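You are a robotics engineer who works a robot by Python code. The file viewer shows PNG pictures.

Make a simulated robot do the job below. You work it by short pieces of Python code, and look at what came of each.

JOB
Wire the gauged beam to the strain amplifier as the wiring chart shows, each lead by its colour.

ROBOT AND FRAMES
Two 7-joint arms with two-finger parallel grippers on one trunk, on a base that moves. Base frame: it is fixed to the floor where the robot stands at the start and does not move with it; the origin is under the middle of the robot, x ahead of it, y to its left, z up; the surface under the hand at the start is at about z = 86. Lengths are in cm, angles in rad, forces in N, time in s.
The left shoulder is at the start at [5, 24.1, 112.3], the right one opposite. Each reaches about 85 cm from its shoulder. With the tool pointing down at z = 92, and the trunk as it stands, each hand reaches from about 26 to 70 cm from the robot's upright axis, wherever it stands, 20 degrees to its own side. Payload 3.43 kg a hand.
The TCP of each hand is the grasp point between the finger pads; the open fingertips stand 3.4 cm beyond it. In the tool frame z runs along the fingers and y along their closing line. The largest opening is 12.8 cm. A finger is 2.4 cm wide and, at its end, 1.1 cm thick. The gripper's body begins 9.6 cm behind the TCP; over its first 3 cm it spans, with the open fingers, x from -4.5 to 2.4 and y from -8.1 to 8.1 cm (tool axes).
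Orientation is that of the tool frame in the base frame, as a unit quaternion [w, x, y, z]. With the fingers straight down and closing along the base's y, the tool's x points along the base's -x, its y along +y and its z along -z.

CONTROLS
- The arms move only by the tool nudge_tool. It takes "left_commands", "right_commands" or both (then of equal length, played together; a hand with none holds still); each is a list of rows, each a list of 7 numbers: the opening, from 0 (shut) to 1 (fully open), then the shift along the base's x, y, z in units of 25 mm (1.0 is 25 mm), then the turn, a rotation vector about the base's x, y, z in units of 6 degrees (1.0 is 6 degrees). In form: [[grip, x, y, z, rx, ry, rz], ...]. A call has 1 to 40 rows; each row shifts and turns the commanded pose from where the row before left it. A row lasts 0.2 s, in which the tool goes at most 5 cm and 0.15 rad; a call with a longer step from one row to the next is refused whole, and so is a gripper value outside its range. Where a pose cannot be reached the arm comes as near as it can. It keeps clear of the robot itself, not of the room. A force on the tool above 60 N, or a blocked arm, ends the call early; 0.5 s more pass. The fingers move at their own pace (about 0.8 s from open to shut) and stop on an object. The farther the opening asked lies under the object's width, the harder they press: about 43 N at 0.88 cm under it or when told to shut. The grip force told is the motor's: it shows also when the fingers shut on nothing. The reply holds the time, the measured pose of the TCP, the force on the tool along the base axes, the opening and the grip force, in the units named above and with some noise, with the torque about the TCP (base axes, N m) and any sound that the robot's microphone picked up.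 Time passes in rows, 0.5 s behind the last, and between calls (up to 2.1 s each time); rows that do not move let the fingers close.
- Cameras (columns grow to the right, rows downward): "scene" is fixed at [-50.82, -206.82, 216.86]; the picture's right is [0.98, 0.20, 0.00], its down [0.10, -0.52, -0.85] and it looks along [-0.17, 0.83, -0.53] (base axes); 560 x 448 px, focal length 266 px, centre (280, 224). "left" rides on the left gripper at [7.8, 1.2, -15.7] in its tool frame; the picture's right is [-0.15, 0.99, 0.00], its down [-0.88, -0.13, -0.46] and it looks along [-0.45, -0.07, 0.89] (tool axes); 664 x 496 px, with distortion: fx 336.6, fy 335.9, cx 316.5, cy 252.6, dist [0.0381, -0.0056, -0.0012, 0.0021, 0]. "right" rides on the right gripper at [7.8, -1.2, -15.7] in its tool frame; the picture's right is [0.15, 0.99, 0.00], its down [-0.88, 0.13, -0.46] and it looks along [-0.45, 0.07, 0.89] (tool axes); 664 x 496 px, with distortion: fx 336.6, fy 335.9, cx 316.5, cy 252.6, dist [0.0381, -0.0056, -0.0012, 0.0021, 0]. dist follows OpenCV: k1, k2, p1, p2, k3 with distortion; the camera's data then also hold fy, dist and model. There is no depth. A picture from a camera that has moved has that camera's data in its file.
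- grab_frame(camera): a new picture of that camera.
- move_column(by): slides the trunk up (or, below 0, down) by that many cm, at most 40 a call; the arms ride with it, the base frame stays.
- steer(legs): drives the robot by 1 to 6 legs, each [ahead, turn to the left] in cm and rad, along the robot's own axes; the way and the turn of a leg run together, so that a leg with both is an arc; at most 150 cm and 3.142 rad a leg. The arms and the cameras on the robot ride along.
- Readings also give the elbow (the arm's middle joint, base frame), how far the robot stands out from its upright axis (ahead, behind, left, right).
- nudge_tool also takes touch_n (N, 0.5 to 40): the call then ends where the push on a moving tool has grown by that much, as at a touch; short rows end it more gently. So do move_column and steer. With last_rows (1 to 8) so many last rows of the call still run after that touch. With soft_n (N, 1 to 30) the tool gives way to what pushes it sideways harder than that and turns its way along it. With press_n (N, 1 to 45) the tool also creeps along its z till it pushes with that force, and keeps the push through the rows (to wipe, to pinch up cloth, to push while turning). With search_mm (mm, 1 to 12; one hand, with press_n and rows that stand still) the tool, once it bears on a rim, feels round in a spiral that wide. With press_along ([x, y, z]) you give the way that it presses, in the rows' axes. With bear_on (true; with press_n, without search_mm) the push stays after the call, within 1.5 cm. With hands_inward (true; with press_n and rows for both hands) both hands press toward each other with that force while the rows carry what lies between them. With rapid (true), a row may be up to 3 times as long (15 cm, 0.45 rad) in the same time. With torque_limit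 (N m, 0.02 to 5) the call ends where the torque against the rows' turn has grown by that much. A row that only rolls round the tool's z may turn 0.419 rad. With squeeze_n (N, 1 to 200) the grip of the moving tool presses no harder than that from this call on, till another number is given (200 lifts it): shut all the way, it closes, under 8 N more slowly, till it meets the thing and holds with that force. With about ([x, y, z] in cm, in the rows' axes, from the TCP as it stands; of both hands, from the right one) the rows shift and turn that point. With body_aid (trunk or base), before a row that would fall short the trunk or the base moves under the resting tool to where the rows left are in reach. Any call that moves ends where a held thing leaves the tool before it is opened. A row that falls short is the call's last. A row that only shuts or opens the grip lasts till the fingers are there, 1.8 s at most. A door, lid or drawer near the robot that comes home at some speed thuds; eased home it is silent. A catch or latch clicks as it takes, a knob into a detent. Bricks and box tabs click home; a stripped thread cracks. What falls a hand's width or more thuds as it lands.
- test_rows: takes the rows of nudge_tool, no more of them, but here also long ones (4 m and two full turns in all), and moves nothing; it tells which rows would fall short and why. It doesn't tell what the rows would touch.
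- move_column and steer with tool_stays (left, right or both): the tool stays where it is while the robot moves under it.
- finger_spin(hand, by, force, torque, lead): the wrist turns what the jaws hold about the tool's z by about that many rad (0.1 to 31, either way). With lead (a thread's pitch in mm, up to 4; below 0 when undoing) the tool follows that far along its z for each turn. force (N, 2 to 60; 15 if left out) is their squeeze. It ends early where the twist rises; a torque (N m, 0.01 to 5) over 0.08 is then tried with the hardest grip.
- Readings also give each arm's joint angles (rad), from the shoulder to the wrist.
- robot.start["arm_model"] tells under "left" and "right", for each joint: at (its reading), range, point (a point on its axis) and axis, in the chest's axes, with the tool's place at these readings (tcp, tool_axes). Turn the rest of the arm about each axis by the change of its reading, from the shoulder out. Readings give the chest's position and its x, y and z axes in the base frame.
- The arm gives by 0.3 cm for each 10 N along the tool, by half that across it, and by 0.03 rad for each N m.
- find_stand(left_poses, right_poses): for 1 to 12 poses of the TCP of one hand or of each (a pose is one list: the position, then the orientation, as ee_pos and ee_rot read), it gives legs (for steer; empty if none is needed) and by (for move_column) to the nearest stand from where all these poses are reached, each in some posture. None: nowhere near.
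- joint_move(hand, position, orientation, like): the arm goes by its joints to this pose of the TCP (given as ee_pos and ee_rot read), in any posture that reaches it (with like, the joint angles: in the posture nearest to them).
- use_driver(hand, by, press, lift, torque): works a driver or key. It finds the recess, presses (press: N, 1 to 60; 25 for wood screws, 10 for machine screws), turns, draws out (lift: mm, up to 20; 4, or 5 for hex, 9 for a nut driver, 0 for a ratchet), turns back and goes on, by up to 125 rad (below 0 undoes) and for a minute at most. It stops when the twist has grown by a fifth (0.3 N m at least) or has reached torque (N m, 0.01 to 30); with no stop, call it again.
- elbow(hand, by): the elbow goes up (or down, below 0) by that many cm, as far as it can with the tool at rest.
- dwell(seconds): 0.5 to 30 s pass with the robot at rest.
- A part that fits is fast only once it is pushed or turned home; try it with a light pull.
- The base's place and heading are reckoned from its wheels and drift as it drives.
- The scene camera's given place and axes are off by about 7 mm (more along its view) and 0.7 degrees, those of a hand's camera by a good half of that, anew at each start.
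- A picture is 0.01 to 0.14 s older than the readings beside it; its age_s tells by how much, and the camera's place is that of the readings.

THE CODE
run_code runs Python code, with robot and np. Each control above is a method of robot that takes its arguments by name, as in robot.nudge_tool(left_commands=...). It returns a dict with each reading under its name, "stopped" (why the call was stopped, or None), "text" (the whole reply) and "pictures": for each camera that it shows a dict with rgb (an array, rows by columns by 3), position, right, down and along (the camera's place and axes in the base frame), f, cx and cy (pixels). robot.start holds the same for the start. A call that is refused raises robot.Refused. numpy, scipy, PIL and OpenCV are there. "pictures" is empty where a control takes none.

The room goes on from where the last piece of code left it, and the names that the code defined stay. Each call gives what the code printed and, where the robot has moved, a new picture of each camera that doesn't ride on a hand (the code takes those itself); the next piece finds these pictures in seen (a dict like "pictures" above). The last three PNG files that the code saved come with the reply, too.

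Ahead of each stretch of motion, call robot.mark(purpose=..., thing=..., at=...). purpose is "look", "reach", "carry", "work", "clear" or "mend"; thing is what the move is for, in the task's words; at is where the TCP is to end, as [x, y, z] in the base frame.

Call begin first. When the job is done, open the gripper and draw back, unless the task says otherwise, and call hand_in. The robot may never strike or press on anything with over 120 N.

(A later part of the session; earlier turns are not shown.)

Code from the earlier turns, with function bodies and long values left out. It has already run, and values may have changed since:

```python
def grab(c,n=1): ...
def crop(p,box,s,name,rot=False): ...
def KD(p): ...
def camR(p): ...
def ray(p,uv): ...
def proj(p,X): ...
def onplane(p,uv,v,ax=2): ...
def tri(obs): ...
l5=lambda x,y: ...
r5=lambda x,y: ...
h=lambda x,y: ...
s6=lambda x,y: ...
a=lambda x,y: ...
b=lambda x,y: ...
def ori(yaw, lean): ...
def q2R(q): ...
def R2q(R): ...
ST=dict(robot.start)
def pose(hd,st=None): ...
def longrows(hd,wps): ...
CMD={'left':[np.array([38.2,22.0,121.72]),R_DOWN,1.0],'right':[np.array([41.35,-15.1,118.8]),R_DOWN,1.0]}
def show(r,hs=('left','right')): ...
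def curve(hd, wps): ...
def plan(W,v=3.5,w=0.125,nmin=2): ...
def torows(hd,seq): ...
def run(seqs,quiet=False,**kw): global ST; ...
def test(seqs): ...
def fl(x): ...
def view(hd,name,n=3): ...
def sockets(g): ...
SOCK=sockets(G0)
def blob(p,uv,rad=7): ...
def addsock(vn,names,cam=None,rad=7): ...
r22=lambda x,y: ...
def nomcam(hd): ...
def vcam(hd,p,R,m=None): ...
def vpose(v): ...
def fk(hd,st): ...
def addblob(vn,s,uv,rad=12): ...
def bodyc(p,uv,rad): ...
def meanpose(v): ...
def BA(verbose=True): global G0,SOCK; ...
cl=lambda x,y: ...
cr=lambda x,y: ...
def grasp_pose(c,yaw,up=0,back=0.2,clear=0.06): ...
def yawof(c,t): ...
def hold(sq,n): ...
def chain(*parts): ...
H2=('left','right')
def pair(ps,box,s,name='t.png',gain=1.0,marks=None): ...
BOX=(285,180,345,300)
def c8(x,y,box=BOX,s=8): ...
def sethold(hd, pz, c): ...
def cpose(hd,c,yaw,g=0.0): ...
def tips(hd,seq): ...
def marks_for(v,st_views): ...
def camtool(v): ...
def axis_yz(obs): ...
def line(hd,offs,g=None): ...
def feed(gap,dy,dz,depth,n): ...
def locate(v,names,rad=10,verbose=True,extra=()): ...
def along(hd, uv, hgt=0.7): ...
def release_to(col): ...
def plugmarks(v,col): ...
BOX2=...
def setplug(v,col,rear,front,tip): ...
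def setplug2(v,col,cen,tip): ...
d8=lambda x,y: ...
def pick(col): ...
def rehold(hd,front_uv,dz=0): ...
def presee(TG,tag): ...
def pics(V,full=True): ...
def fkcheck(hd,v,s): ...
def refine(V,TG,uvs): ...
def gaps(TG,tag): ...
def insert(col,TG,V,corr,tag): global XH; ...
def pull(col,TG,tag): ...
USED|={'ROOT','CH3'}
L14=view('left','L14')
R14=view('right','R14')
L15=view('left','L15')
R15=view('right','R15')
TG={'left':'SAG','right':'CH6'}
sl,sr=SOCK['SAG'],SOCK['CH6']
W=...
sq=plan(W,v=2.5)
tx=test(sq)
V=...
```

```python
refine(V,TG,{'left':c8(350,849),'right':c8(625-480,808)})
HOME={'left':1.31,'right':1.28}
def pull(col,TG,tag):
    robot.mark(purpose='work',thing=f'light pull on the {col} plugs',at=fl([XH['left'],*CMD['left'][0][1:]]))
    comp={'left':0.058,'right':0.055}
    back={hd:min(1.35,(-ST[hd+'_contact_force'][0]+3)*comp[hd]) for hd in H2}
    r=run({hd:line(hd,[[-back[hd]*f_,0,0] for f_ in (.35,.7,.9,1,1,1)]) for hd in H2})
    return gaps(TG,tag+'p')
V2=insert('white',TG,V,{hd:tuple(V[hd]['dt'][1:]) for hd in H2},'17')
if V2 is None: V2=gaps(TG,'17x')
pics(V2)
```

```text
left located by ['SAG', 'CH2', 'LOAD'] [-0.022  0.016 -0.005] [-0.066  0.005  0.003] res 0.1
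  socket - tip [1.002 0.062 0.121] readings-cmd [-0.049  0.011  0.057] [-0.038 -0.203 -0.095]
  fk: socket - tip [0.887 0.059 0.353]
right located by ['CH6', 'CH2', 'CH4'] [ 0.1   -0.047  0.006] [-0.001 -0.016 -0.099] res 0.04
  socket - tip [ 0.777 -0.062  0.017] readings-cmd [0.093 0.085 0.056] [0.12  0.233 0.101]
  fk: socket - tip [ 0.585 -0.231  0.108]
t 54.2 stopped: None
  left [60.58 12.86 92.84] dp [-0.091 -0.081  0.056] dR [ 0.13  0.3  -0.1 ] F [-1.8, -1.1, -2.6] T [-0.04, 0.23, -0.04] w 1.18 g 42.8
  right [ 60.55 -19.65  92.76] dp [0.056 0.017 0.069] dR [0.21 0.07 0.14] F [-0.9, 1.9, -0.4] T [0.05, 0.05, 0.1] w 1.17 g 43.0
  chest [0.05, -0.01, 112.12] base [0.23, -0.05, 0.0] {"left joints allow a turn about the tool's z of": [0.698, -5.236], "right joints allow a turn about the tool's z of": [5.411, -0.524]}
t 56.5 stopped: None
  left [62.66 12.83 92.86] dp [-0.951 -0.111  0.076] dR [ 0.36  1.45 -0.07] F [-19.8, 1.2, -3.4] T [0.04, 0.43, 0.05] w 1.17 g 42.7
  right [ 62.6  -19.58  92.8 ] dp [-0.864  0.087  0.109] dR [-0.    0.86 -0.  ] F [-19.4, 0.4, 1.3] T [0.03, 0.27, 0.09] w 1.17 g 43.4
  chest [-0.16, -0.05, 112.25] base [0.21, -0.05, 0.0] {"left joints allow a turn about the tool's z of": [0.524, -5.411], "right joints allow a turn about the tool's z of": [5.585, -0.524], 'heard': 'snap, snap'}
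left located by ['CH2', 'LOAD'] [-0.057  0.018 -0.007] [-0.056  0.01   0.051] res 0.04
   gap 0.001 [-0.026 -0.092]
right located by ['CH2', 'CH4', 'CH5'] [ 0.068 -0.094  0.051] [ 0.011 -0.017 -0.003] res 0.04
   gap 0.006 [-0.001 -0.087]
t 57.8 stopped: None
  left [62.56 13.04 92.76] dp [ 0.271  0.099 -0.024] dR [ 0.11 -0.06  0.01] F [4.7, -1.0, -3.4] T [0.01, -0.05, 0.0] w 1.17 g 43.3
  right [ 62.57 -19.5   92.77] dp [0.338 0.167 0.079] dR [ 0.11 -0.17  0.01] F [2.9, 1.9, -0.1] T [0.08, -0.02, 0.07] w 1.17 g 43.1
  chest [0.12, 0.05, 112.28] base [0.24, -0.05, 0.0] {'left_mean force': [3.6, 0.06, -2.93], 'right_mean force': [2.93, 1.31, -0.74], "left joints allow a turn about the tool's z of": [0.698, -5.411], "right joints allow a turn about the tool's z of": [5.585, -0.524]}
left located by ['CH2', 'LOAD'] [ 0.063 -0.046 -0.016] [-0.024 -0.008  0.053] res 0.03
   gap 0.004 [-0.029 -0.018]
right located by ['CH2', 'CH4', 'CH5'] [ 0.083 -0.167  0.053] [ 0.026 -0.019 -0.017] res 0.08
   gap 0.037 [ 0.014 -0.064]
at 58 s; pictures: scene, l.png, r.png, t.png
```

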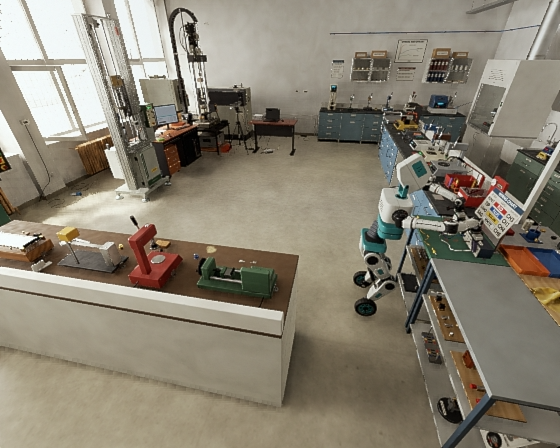

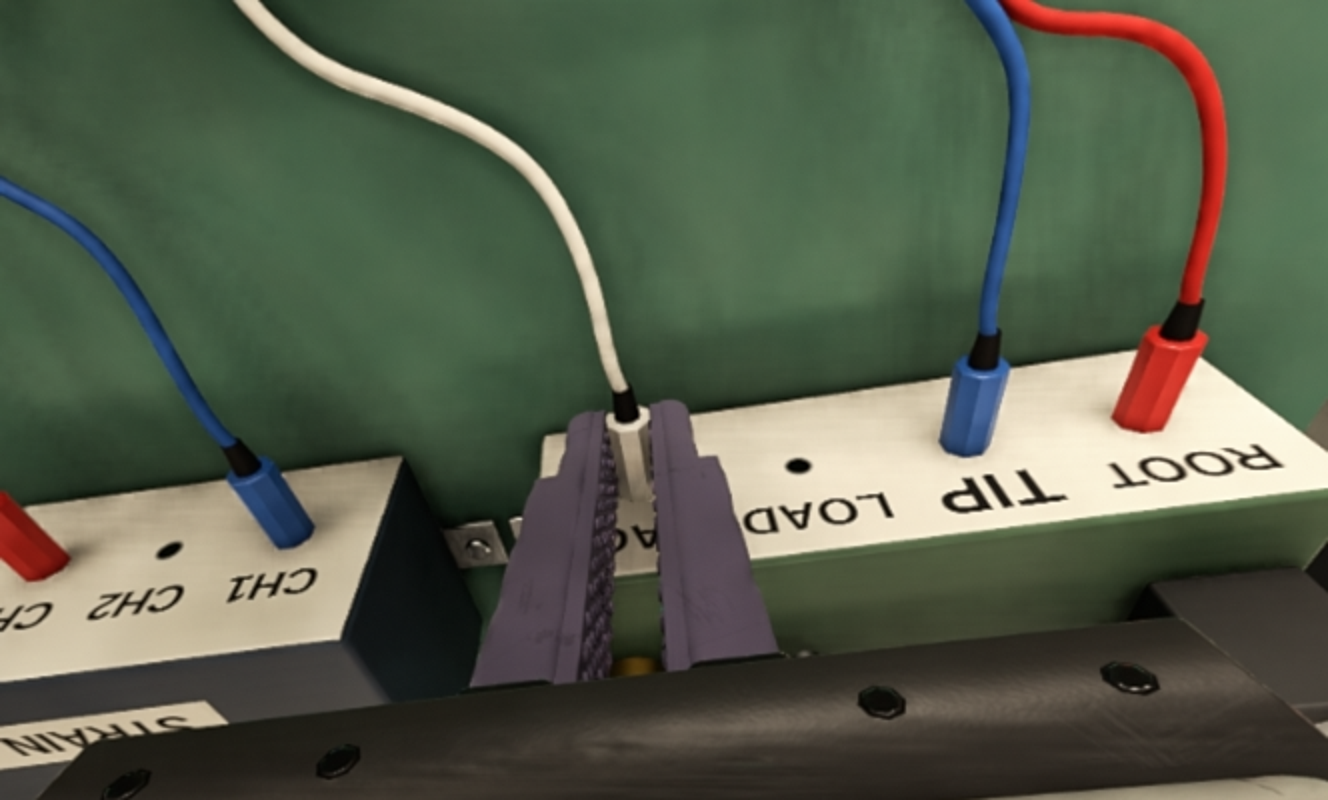

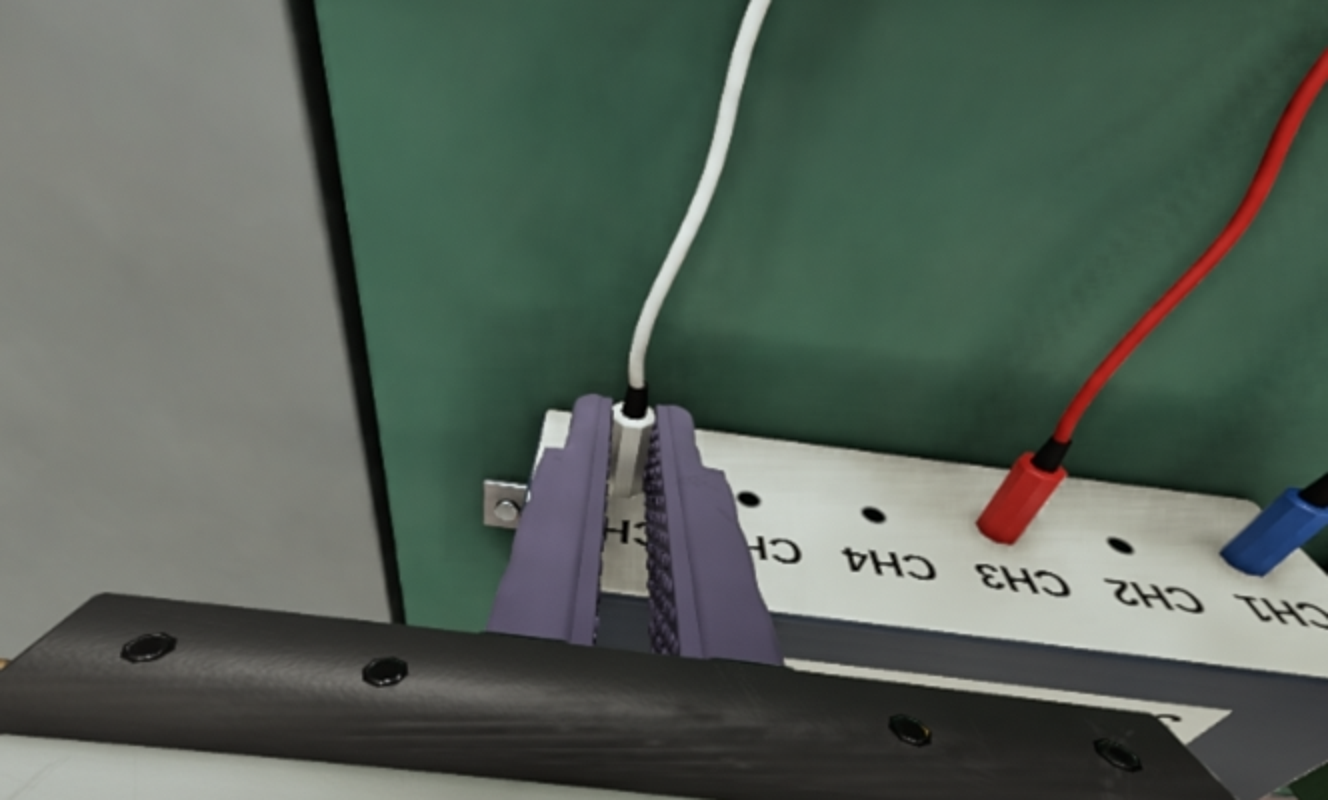

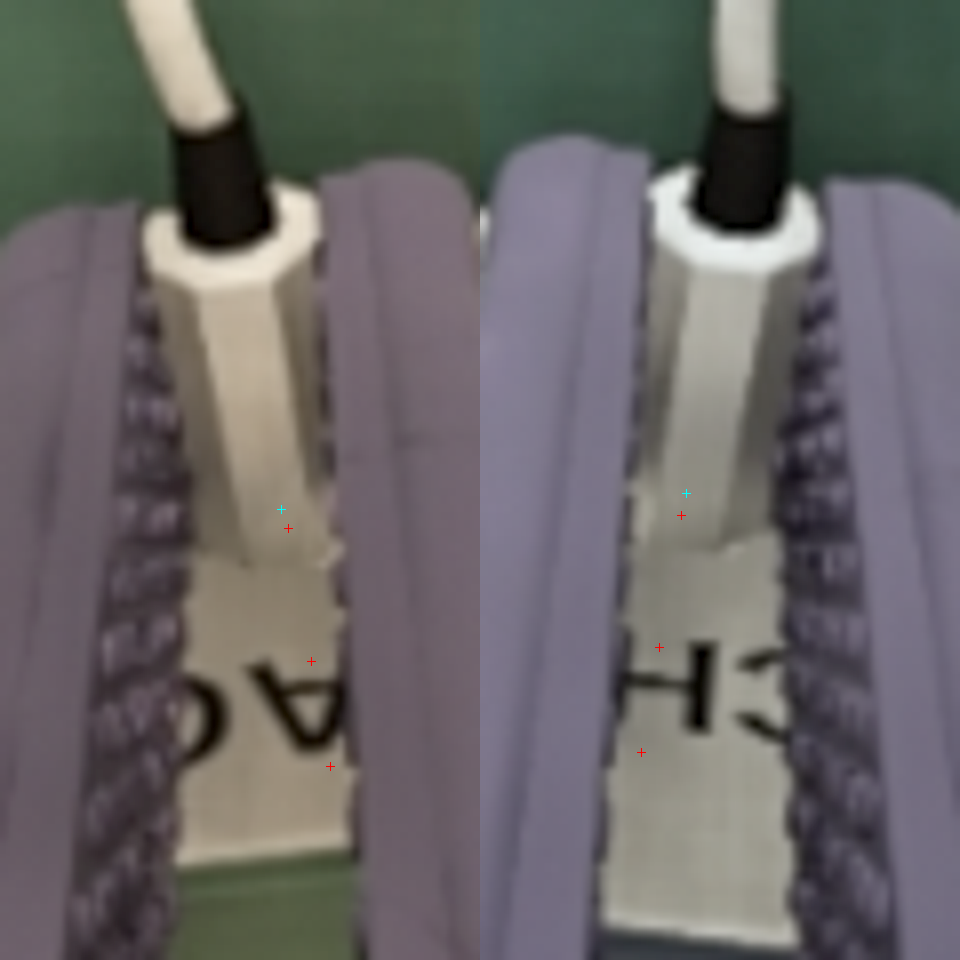

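```python
USED|={'SAG','CH6'}
release_to('yellow')
L18=view('left','L18');R18=view('right','R18');locate(L18,[]);locate(R18,[])
pair([L18],(0,0,664,400),2,'l.png');pair([R18],(0,0,664,400),2,'r.png')
pair([L18,R18],BOX2,8,'t.png',1.0,[plugmarks(v,'yellow') for v in (L18,R18)])
```

```text
t 59.6 stopped: None
  left [62.55 13.02 92.81] dp [0.261 0.079 0.026] dR [-0.   -0.06  0.  ] F [-0.2, -0.4, 0.6] T [-0.01, -0.02, -0.02] w 3.39 g 0.0
  right [ 62.47 -19.66  92.72] dp [0.238 0.007 0.029] dR [ 0.13  0.3  -0.1 ] F [-0.3, -0.7, 0.3] T [-0.04, -0.01, -0.04] w 3.36 g 0.1
  chest [-0.0, 0.05, 112.28] base [0.23, -0.05, 0.0] {'left_mean force': [0.45, -0.07, -0.33], 'right_mean force': [1.03, 1.04, -0.43], "left joints allow a turn about the tool's z of": [0.698, -5.411], "right joints allow a turn about the tool's z of": [5.411, -0.524]}
17 every row is in reach
t 63.5 stopped: None
  left [35.22 29.86 95.65] dp [-0.075 -0.115  0.166] dR [ 0.19 -0.05  0.15] F [-0.1, 0.4, -0.1] T [0.03, 0.02, 0.03] w 3.39 g 0.1
  right [ 35.82 -21.04  95.59] dp [0.096 0.108 0.106] dR [0.05 0.03 0.13] F [-0.3, -0.3, -1.1] T [-0.02, -0.04, 0.0] w 3.36 g 0.2
  chest [0.01, 0.04, 112.29] base [0.23, -0.05, 0.0] {"left joints allow a turn about the tool's z of": [2.443, -3.491], "right joints allow a turn about the tool's z of": [3.491, -2.793]}
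left located by [] [0. 0. 0.] [0. 0. 0.] res None
right located by [] [0. 0. 0.] [0. 0. 0.] res None
at 63 s; pictures: scene, l.png, r.png, t.png
```

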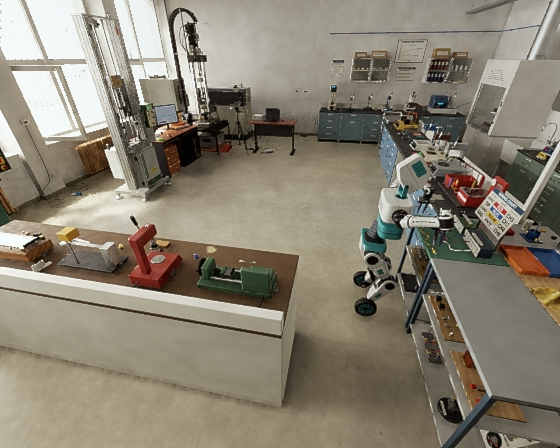

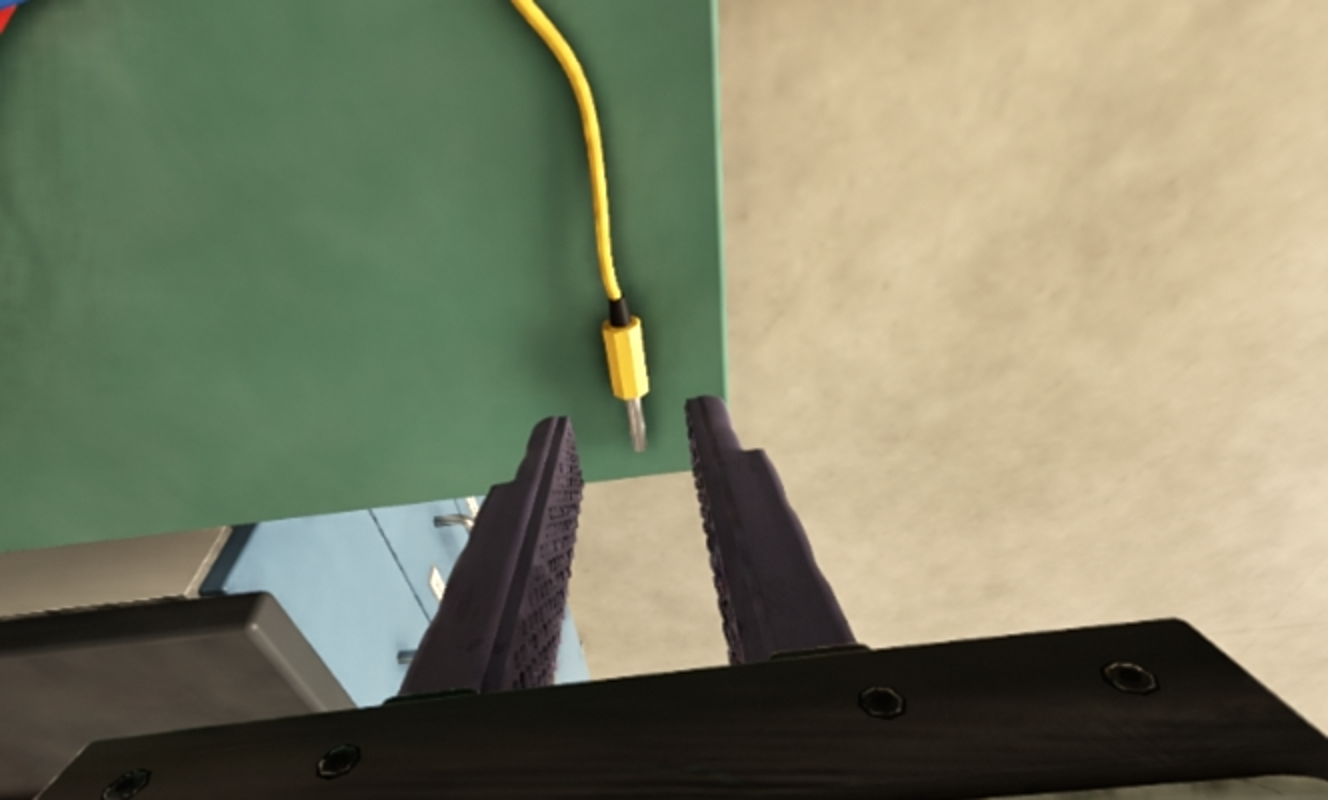

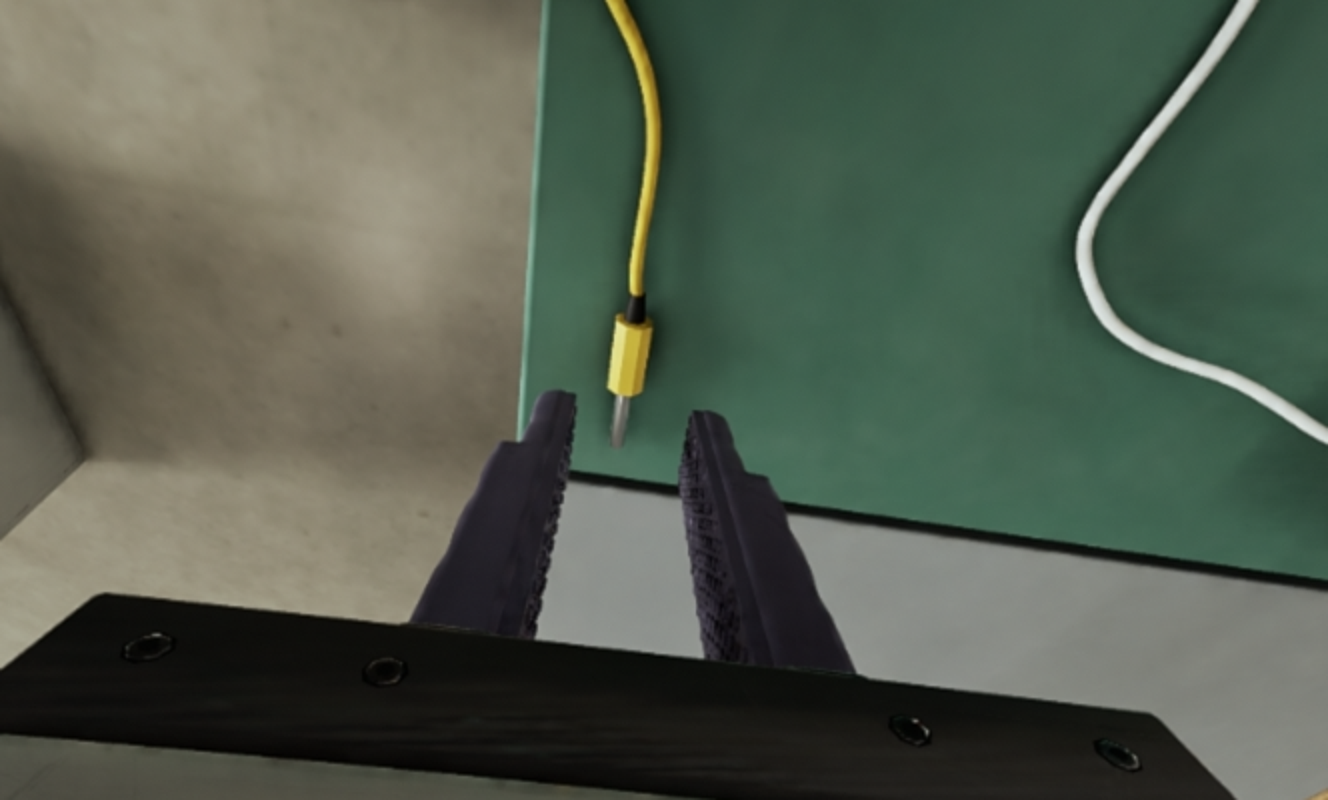

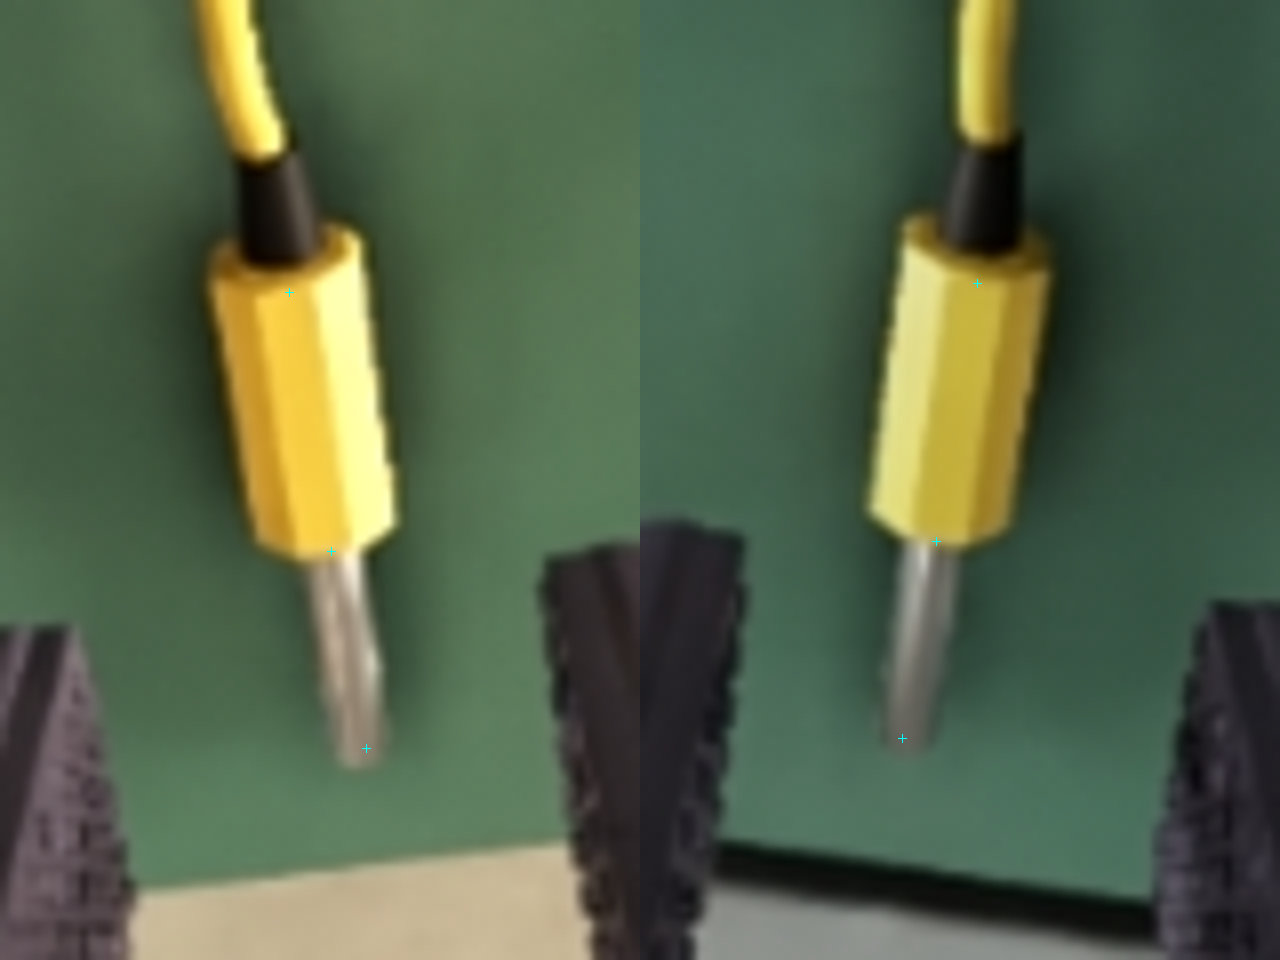

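```python
setplug(L18,'yellow',d8(283,288),d8(324,557),d8(361,757));setplug(R18,'yellow',d8(977,279),d8(940,546),d8(906,745))
pick('yellow')
L19=view('left','L19');R19=view('right','R19');print(locate(L19,[])[0],locate(R19,[])[0])
pair([L19,R19],BOX,8,'t.png',1.2)
crop(grab('scene',3),(400,190,510,280),9,'s.png')
```

```text
yellow left (array([35.28 , 31.055]), 90.8213941085694) -> [35.34  31.056] 90.58626248112336 len 2.8028030980592114
yellow right (array([ 35.749, -22.228]), -88.66086780423247) -> [ 35.765 -22.229] -88.10096067463493 len 2.7880656364667105
t 65.2 stopped: None
  left [35.33 29.91 89.62] dp [-0.021 -0.066  0.136] dR [0.27 0.04 0.4 ] F [-0.9, 1.3, 0.4] T [0.03, 0.02, -0.01] w 3.35 g 0.2
  right [ 35.88 -21.12  89.5 ] dp [0.151 0.03  0.016] dR [-0.04  0.17  0.04] F [-0.2, 0.0, 0.7] T [-0.03, -0.02, 0.04] w 3.36 g 0.0
  chest [0.01, 0.05, 112.29] base [0.23, -0.05, 0.0] {"left joints allow a turn about the tool's z of": [2.618, -3.316], "right joints allow a turn about the tool's z of": [3.316, -2.793]}
t 66.2 stopped: None
  left [35.34 29.91 89.62] dp [-0.011 -0.066  0.136] dR [-0.05 -0.22 -0.13] F [0.7, 0.1, 0.0] T [0.03, 0.0, 0.01] w 1.16 g 43.1
  right [ 35.87 -21.12  89.5 ] dp [0.141 0.03  0.016] dR [0.04 0.09 0.05] F [0.0, -0.2, -0.2] T [0.0, 0.02, -0.02] w 1.17 g 42.8
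  chest [0.01, 0.05, 112.29] base [0.23, -0.05, 0.0] {'left_mean force': [-0.25, -0.3, 1.24], 'right_mean force': [0.18, 0.02, 0.15], "left joints allow a turn about the tool's z of": [2.618, -3.316], "right joints allow a turn about the tool's z of": [3.316, -2.793]}
left located by [] [0. 0. 0.] [0. 0. 0.] res None
right located by [] [0. 0. 0.] [0. 0. 0.] res None
[35.315 29.903 89.574] [ 35.871 -21.115  89.527]
at 66 s; pictures: scene, t.png, s.png
```

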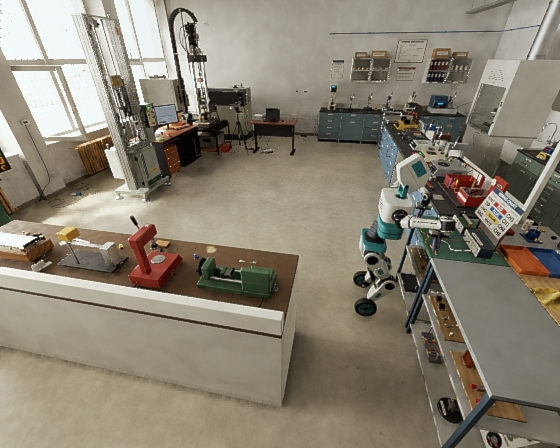

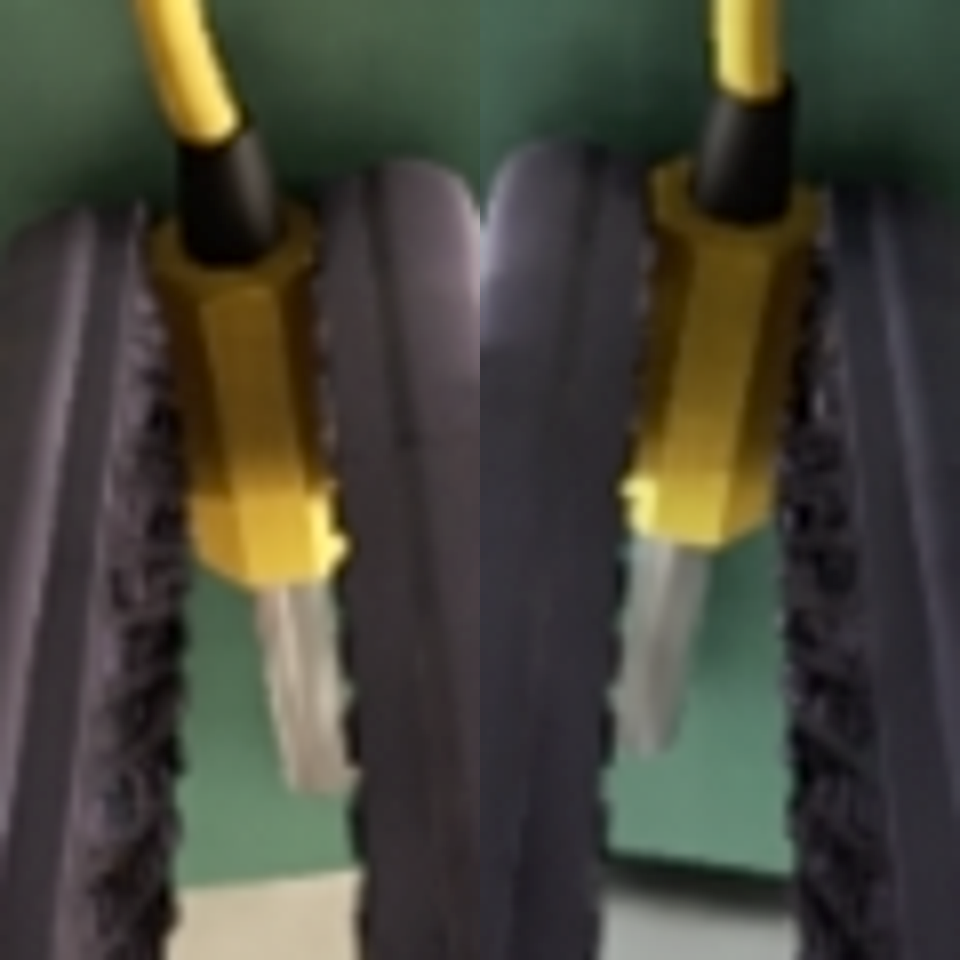

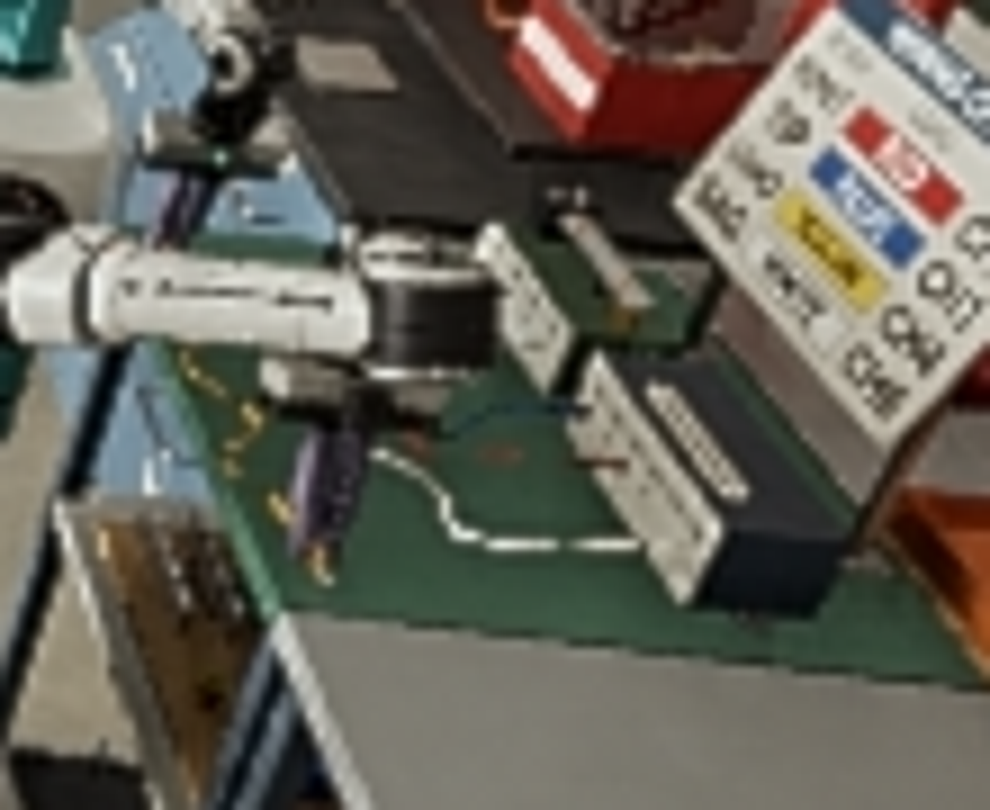

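```python
rehold('left',c8(285,586),0.0);rehold('right',c8(692-480,543),0.0)
TG={'left':'LOAD','right':'CH4'};sl,sr=SOCK['LOAD'],SOCK['CH4']
W={'left':[cpose('left',[36.1,30.6,90.5],86),cpose('left',[47,23.5,93.8],48),cpose('left',[57.3,18.3,91.2],9),cpose('left',sl-[5.2,0,0.05],0)],
   'right':[cpose('right',[36.5,-21.9,90.5],-84),cpose('right',[47,-16.2,93.8],-48),cpose('right',[57.4,-11.6,91.0],-9),cpose('right',sr-[5.2,0,0.08],0)]}
sq=plan(W,v=2.5);print(len(sq['left']),tips('left',sq['left'])[:,0].max(),tips('right',sq['right'])[:,0].max())
tx=test(sq);print(tx)
if tx.startswith('every'):
    robot.mark(purpose='carry',thing='yellow lead to LOAD and CH4',at=fl(sq['left'][-1][0]))
    r=run(sq);V=presee(TG,'20');pics(V)
```

```text
left shift along 0.25469456094461074 dy -0.05991075325138487
right shift along 0.1371090004508495 dy 0.07509793756152208
15 64.16927621920087 64.29546037095083
every row is in reach
t 69.7 stopped: None
  left [58.37 17.69 92.76] dp [-0.131 -0.191  0.067] dR [ 0.24 -0.29 -0.08] F [-0.1, -0.7, 0.2] T [-0.04, -0.02, -0.01] w 1.15 g 42.7
  right [ 58.8  -11.06  92.71] dp [0.027 0.13  0.021] dR [-0.1  -0.06 -0.13] F [-0.3, 0.3, -0.2] T [0.01, 0.0, -0.01] w 1.17 g 43.2
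  chest [0.01, 0.05, 112.32] base [0.23, -0.05, 0.0] {"left joints allow a turn about the tool's z of": [0.698, -5.236], "right joints allow a turn about the tool's z of": [5.236, -0.698]}
left located by ['CH2'] [-0.049 -0.035 -0.008] [ 0.003  0.011 -0.069] res 0.02
  socket - centre [ 5.251  0.169 -0.013]  socket - tip [ 1.001  0.182 -0.033]
right located by ['CH2', 'CH5'] [ 0.114 -0.082 -0.017] [-0.044 -0.009 -0.034] res 0.08
  socket - centre [ 5.08  -0.001  0.056]  socket - tip [0.83  0.006 0.045]
at 70 s; pictures: scene, l.png, r.png, t.png
```

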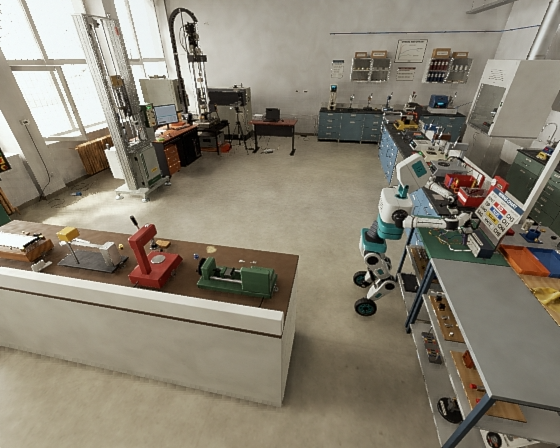

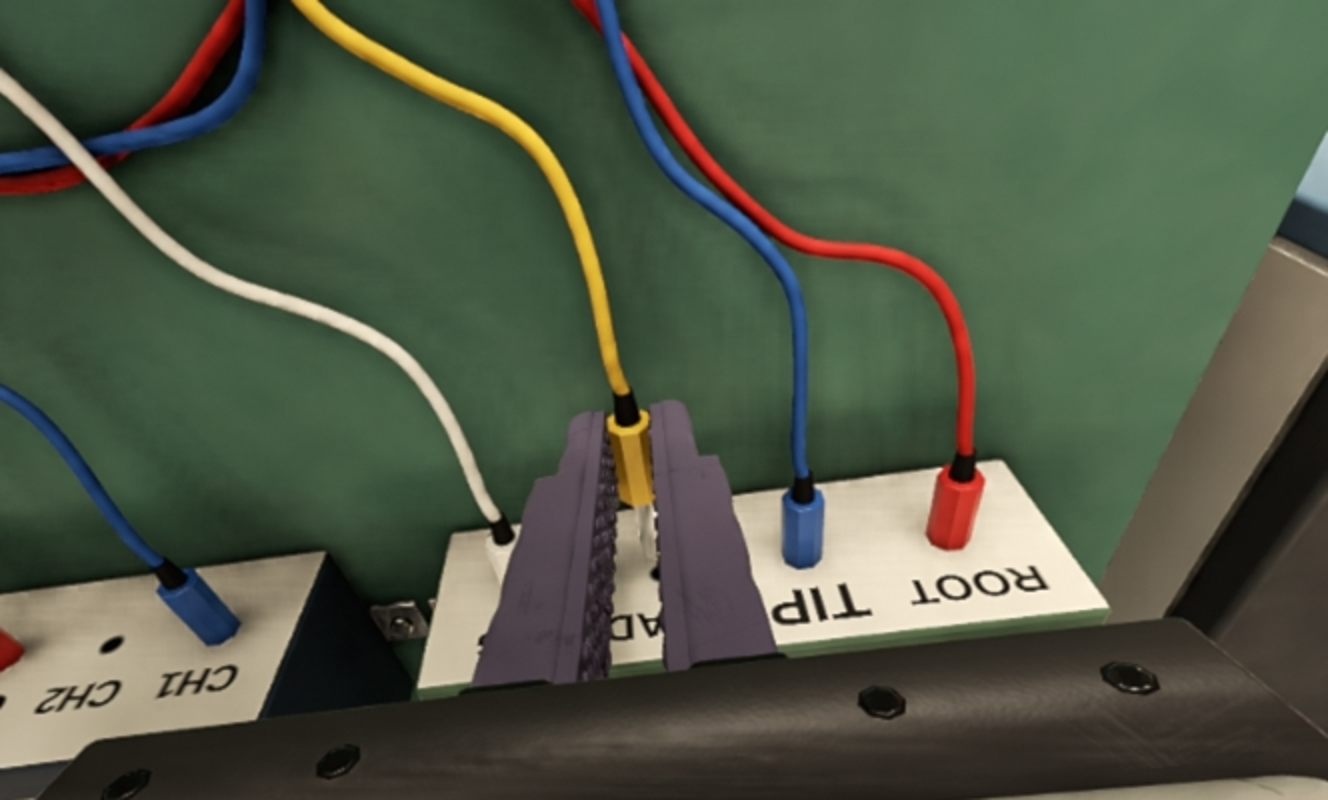

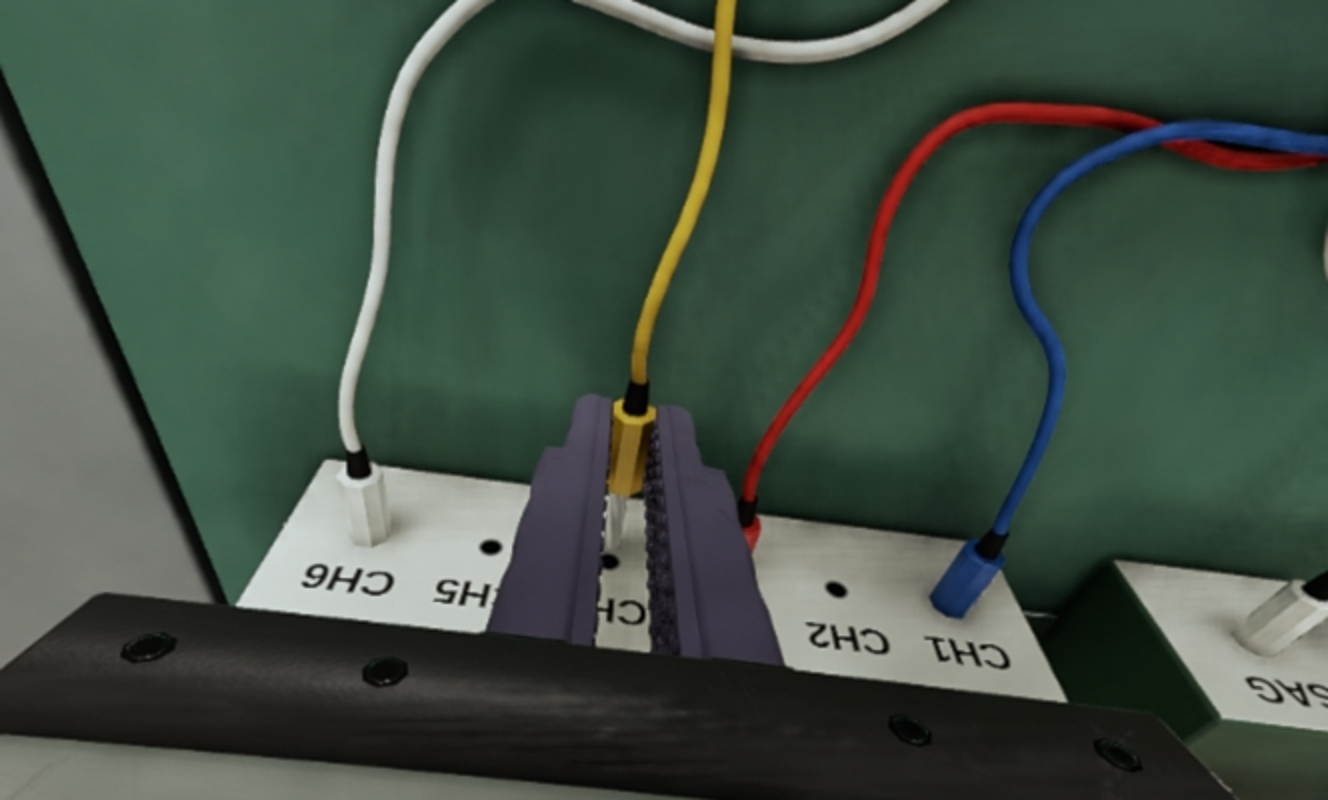

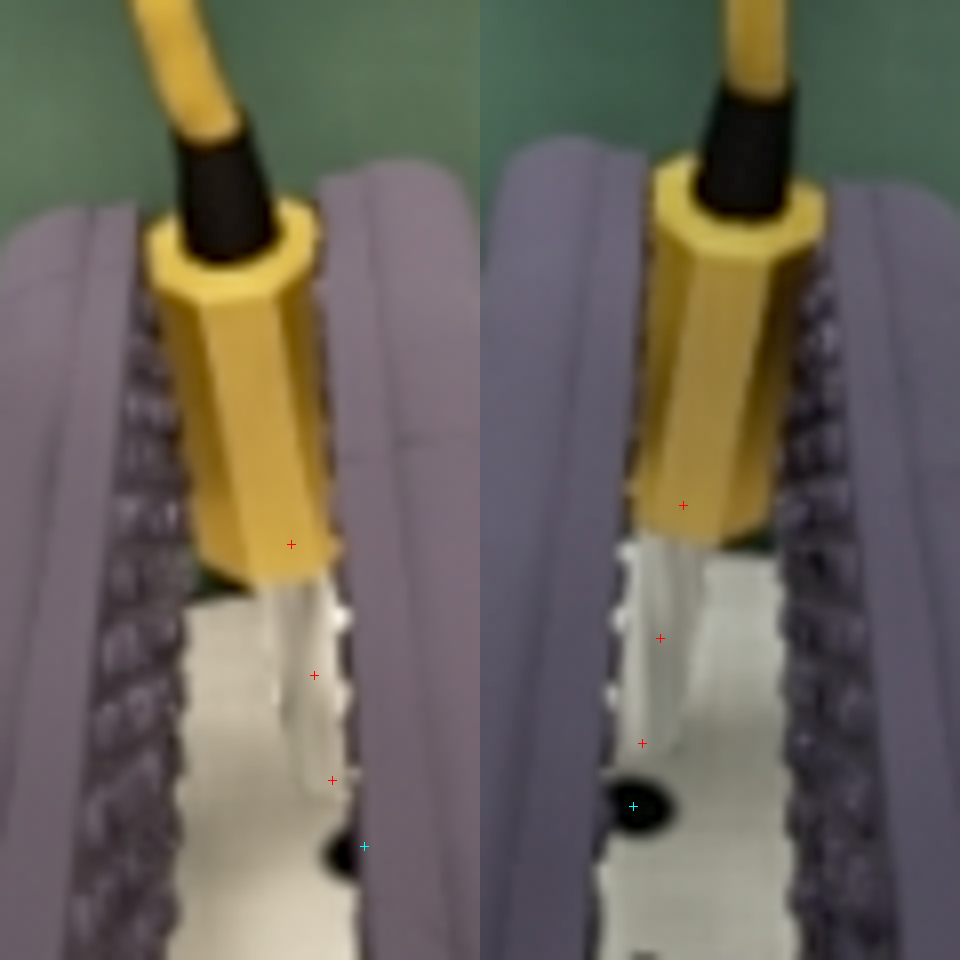

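```python
refine(V,TG,{'left':c8(365,852),'right':c8(634-480,806)})
V2=insert('yellow',TG,V,{hd:(V[hd]['dt'][1],V[hd]['dt'][2]-0.04) for hd in H2},'21')
if V2 is None: V2=gaps(TG,'21x')
pics(V2)
```

```text
left located by ['LOAD', 'CH2'] [-0.081 -0.034 -0.034] [-0.081  0.024  0.003] res 0.06
  socket - tip [ 1.034  0.178 -0.005] readings-cmd [-0.131 -0.191  0.067] [ 0.081 -0.238  0.124]
  fk: socket - tip [ 0.985 -0.014  0.269]
right located by ['CH4', 'CH2', 'CH5'] [ 0.116 -0.086 -0.014] [-0.041 -0.01  -0.024] res 0.08
  socket - tip [0.828 0.008 0.043] readings-cmd [0.027 0.13  0.021] [-0.031  0.137  0.095]
  fk: socket - tip [ 0.68  -0.238  0.186]
t 71.9 stopped: None
  left [60.48 18.   92.71] dp [-0.055 -0.059  0.062] dR [ 0.03  0.07 -0.23] F [-2.4, -0.3, -1.6] T [-0.04, 0.17, -0.05] w 1.15 g 43.0
  right [ 60.69 -11.02  92.7 ] dp [0.088 0.162 0.008] dR [-0.2  -0.06 -0.26] F [-1.0, -1.1, -0.3] T [-0.04, 0.04, -0.04] w 1.17 g 42.6
  chest [-0.0, 0.04, 112.32] base [0.23, -0.05, 0.0] {"left joints allow a turn about the tool's z of": [0.698, -5.411], "right joints allow a turn about the tool's z of": [5.236, -0.698]}
t 74.0 stopped: None
  left [62.5  17.9  92.72] dp [-0.975 -0.159  0.072] dR [0.34 0.99 0.04] F [-20.8, 0.9, 0.9] T [0.02, 0.41, -0.05] w 1.15 g 42.5
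  right [ 62.71 -11.09  92.84] dp [-0.862  0.092  0.148] dR [-0.23  0.99 -0.03] F [-16.0, -0.9, -0.6] T [-0.01, 0.39, -0.02] w 1.16 g 43.7
  chest [-0.46, -0.08, 112.41] base [0.2, -0.05, 0.0] {"left joints allow a turn about the tool's z of": [0.524, -5.585], "right joints allow a turn about the tool's z of": [5.411, -0.524], 'heard': 'snap, snap'}
left located by [] [0. 0. 0.] [0. 0. 0.] res None
   gap -0.083 [-0.022 -0.012]
right located by ['CH2', 'CH5'] [ 0.064 -0.062 -0.051] [-0.05  -0.004  0.   ] res 0.06
   gap -0.017 [-0.007 -0.045]
t 75.3 stopped: None
  left [62.42 17.96 92.67] dp [ 0.295 -0.099  0.022] dR [ 0.01 -0.29 -0.11] F [5.7, -2.2, -3.7] T [-0.04, 0.08, -0.08] w 1.15 g 42.9
  right [ 62.69 -11.17  92.83] dp [0.163 0.012 0.138] dR [ 0.01 -0.17 -0.11] F [1.7, 0.1, 0.8] T [0.0, 0.01, 0.0] w 1.16 g 43.3
  chest [0.09, -0.02, 112.32] base [0.24, -0.05, 0.0] {'left_mean force': [5.05, -2.49, -3.59], 'right_mean force': [0.56, 0.07, 0.5], "left joints allow a turn about the tool's z of": [0.524, -5.411], "right joints allow a turn about the tool's z of": [5.236, -0.698]}
left located by ['CH2'] [ 0.008  0.014 -0.012] [0.016 0.    0.011] res 0.01
   gap -0.09 [0.007 0.05 ]
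right located by ['CH2', 'CH5'] [ 0.047 -0.059 -0.045] [-0.033 -0.002 -0.014] res 0.05
   gap -0.016 [-0.009  0.016]
at 75 s; pictures: scene, l.png, r.png, t.png
```

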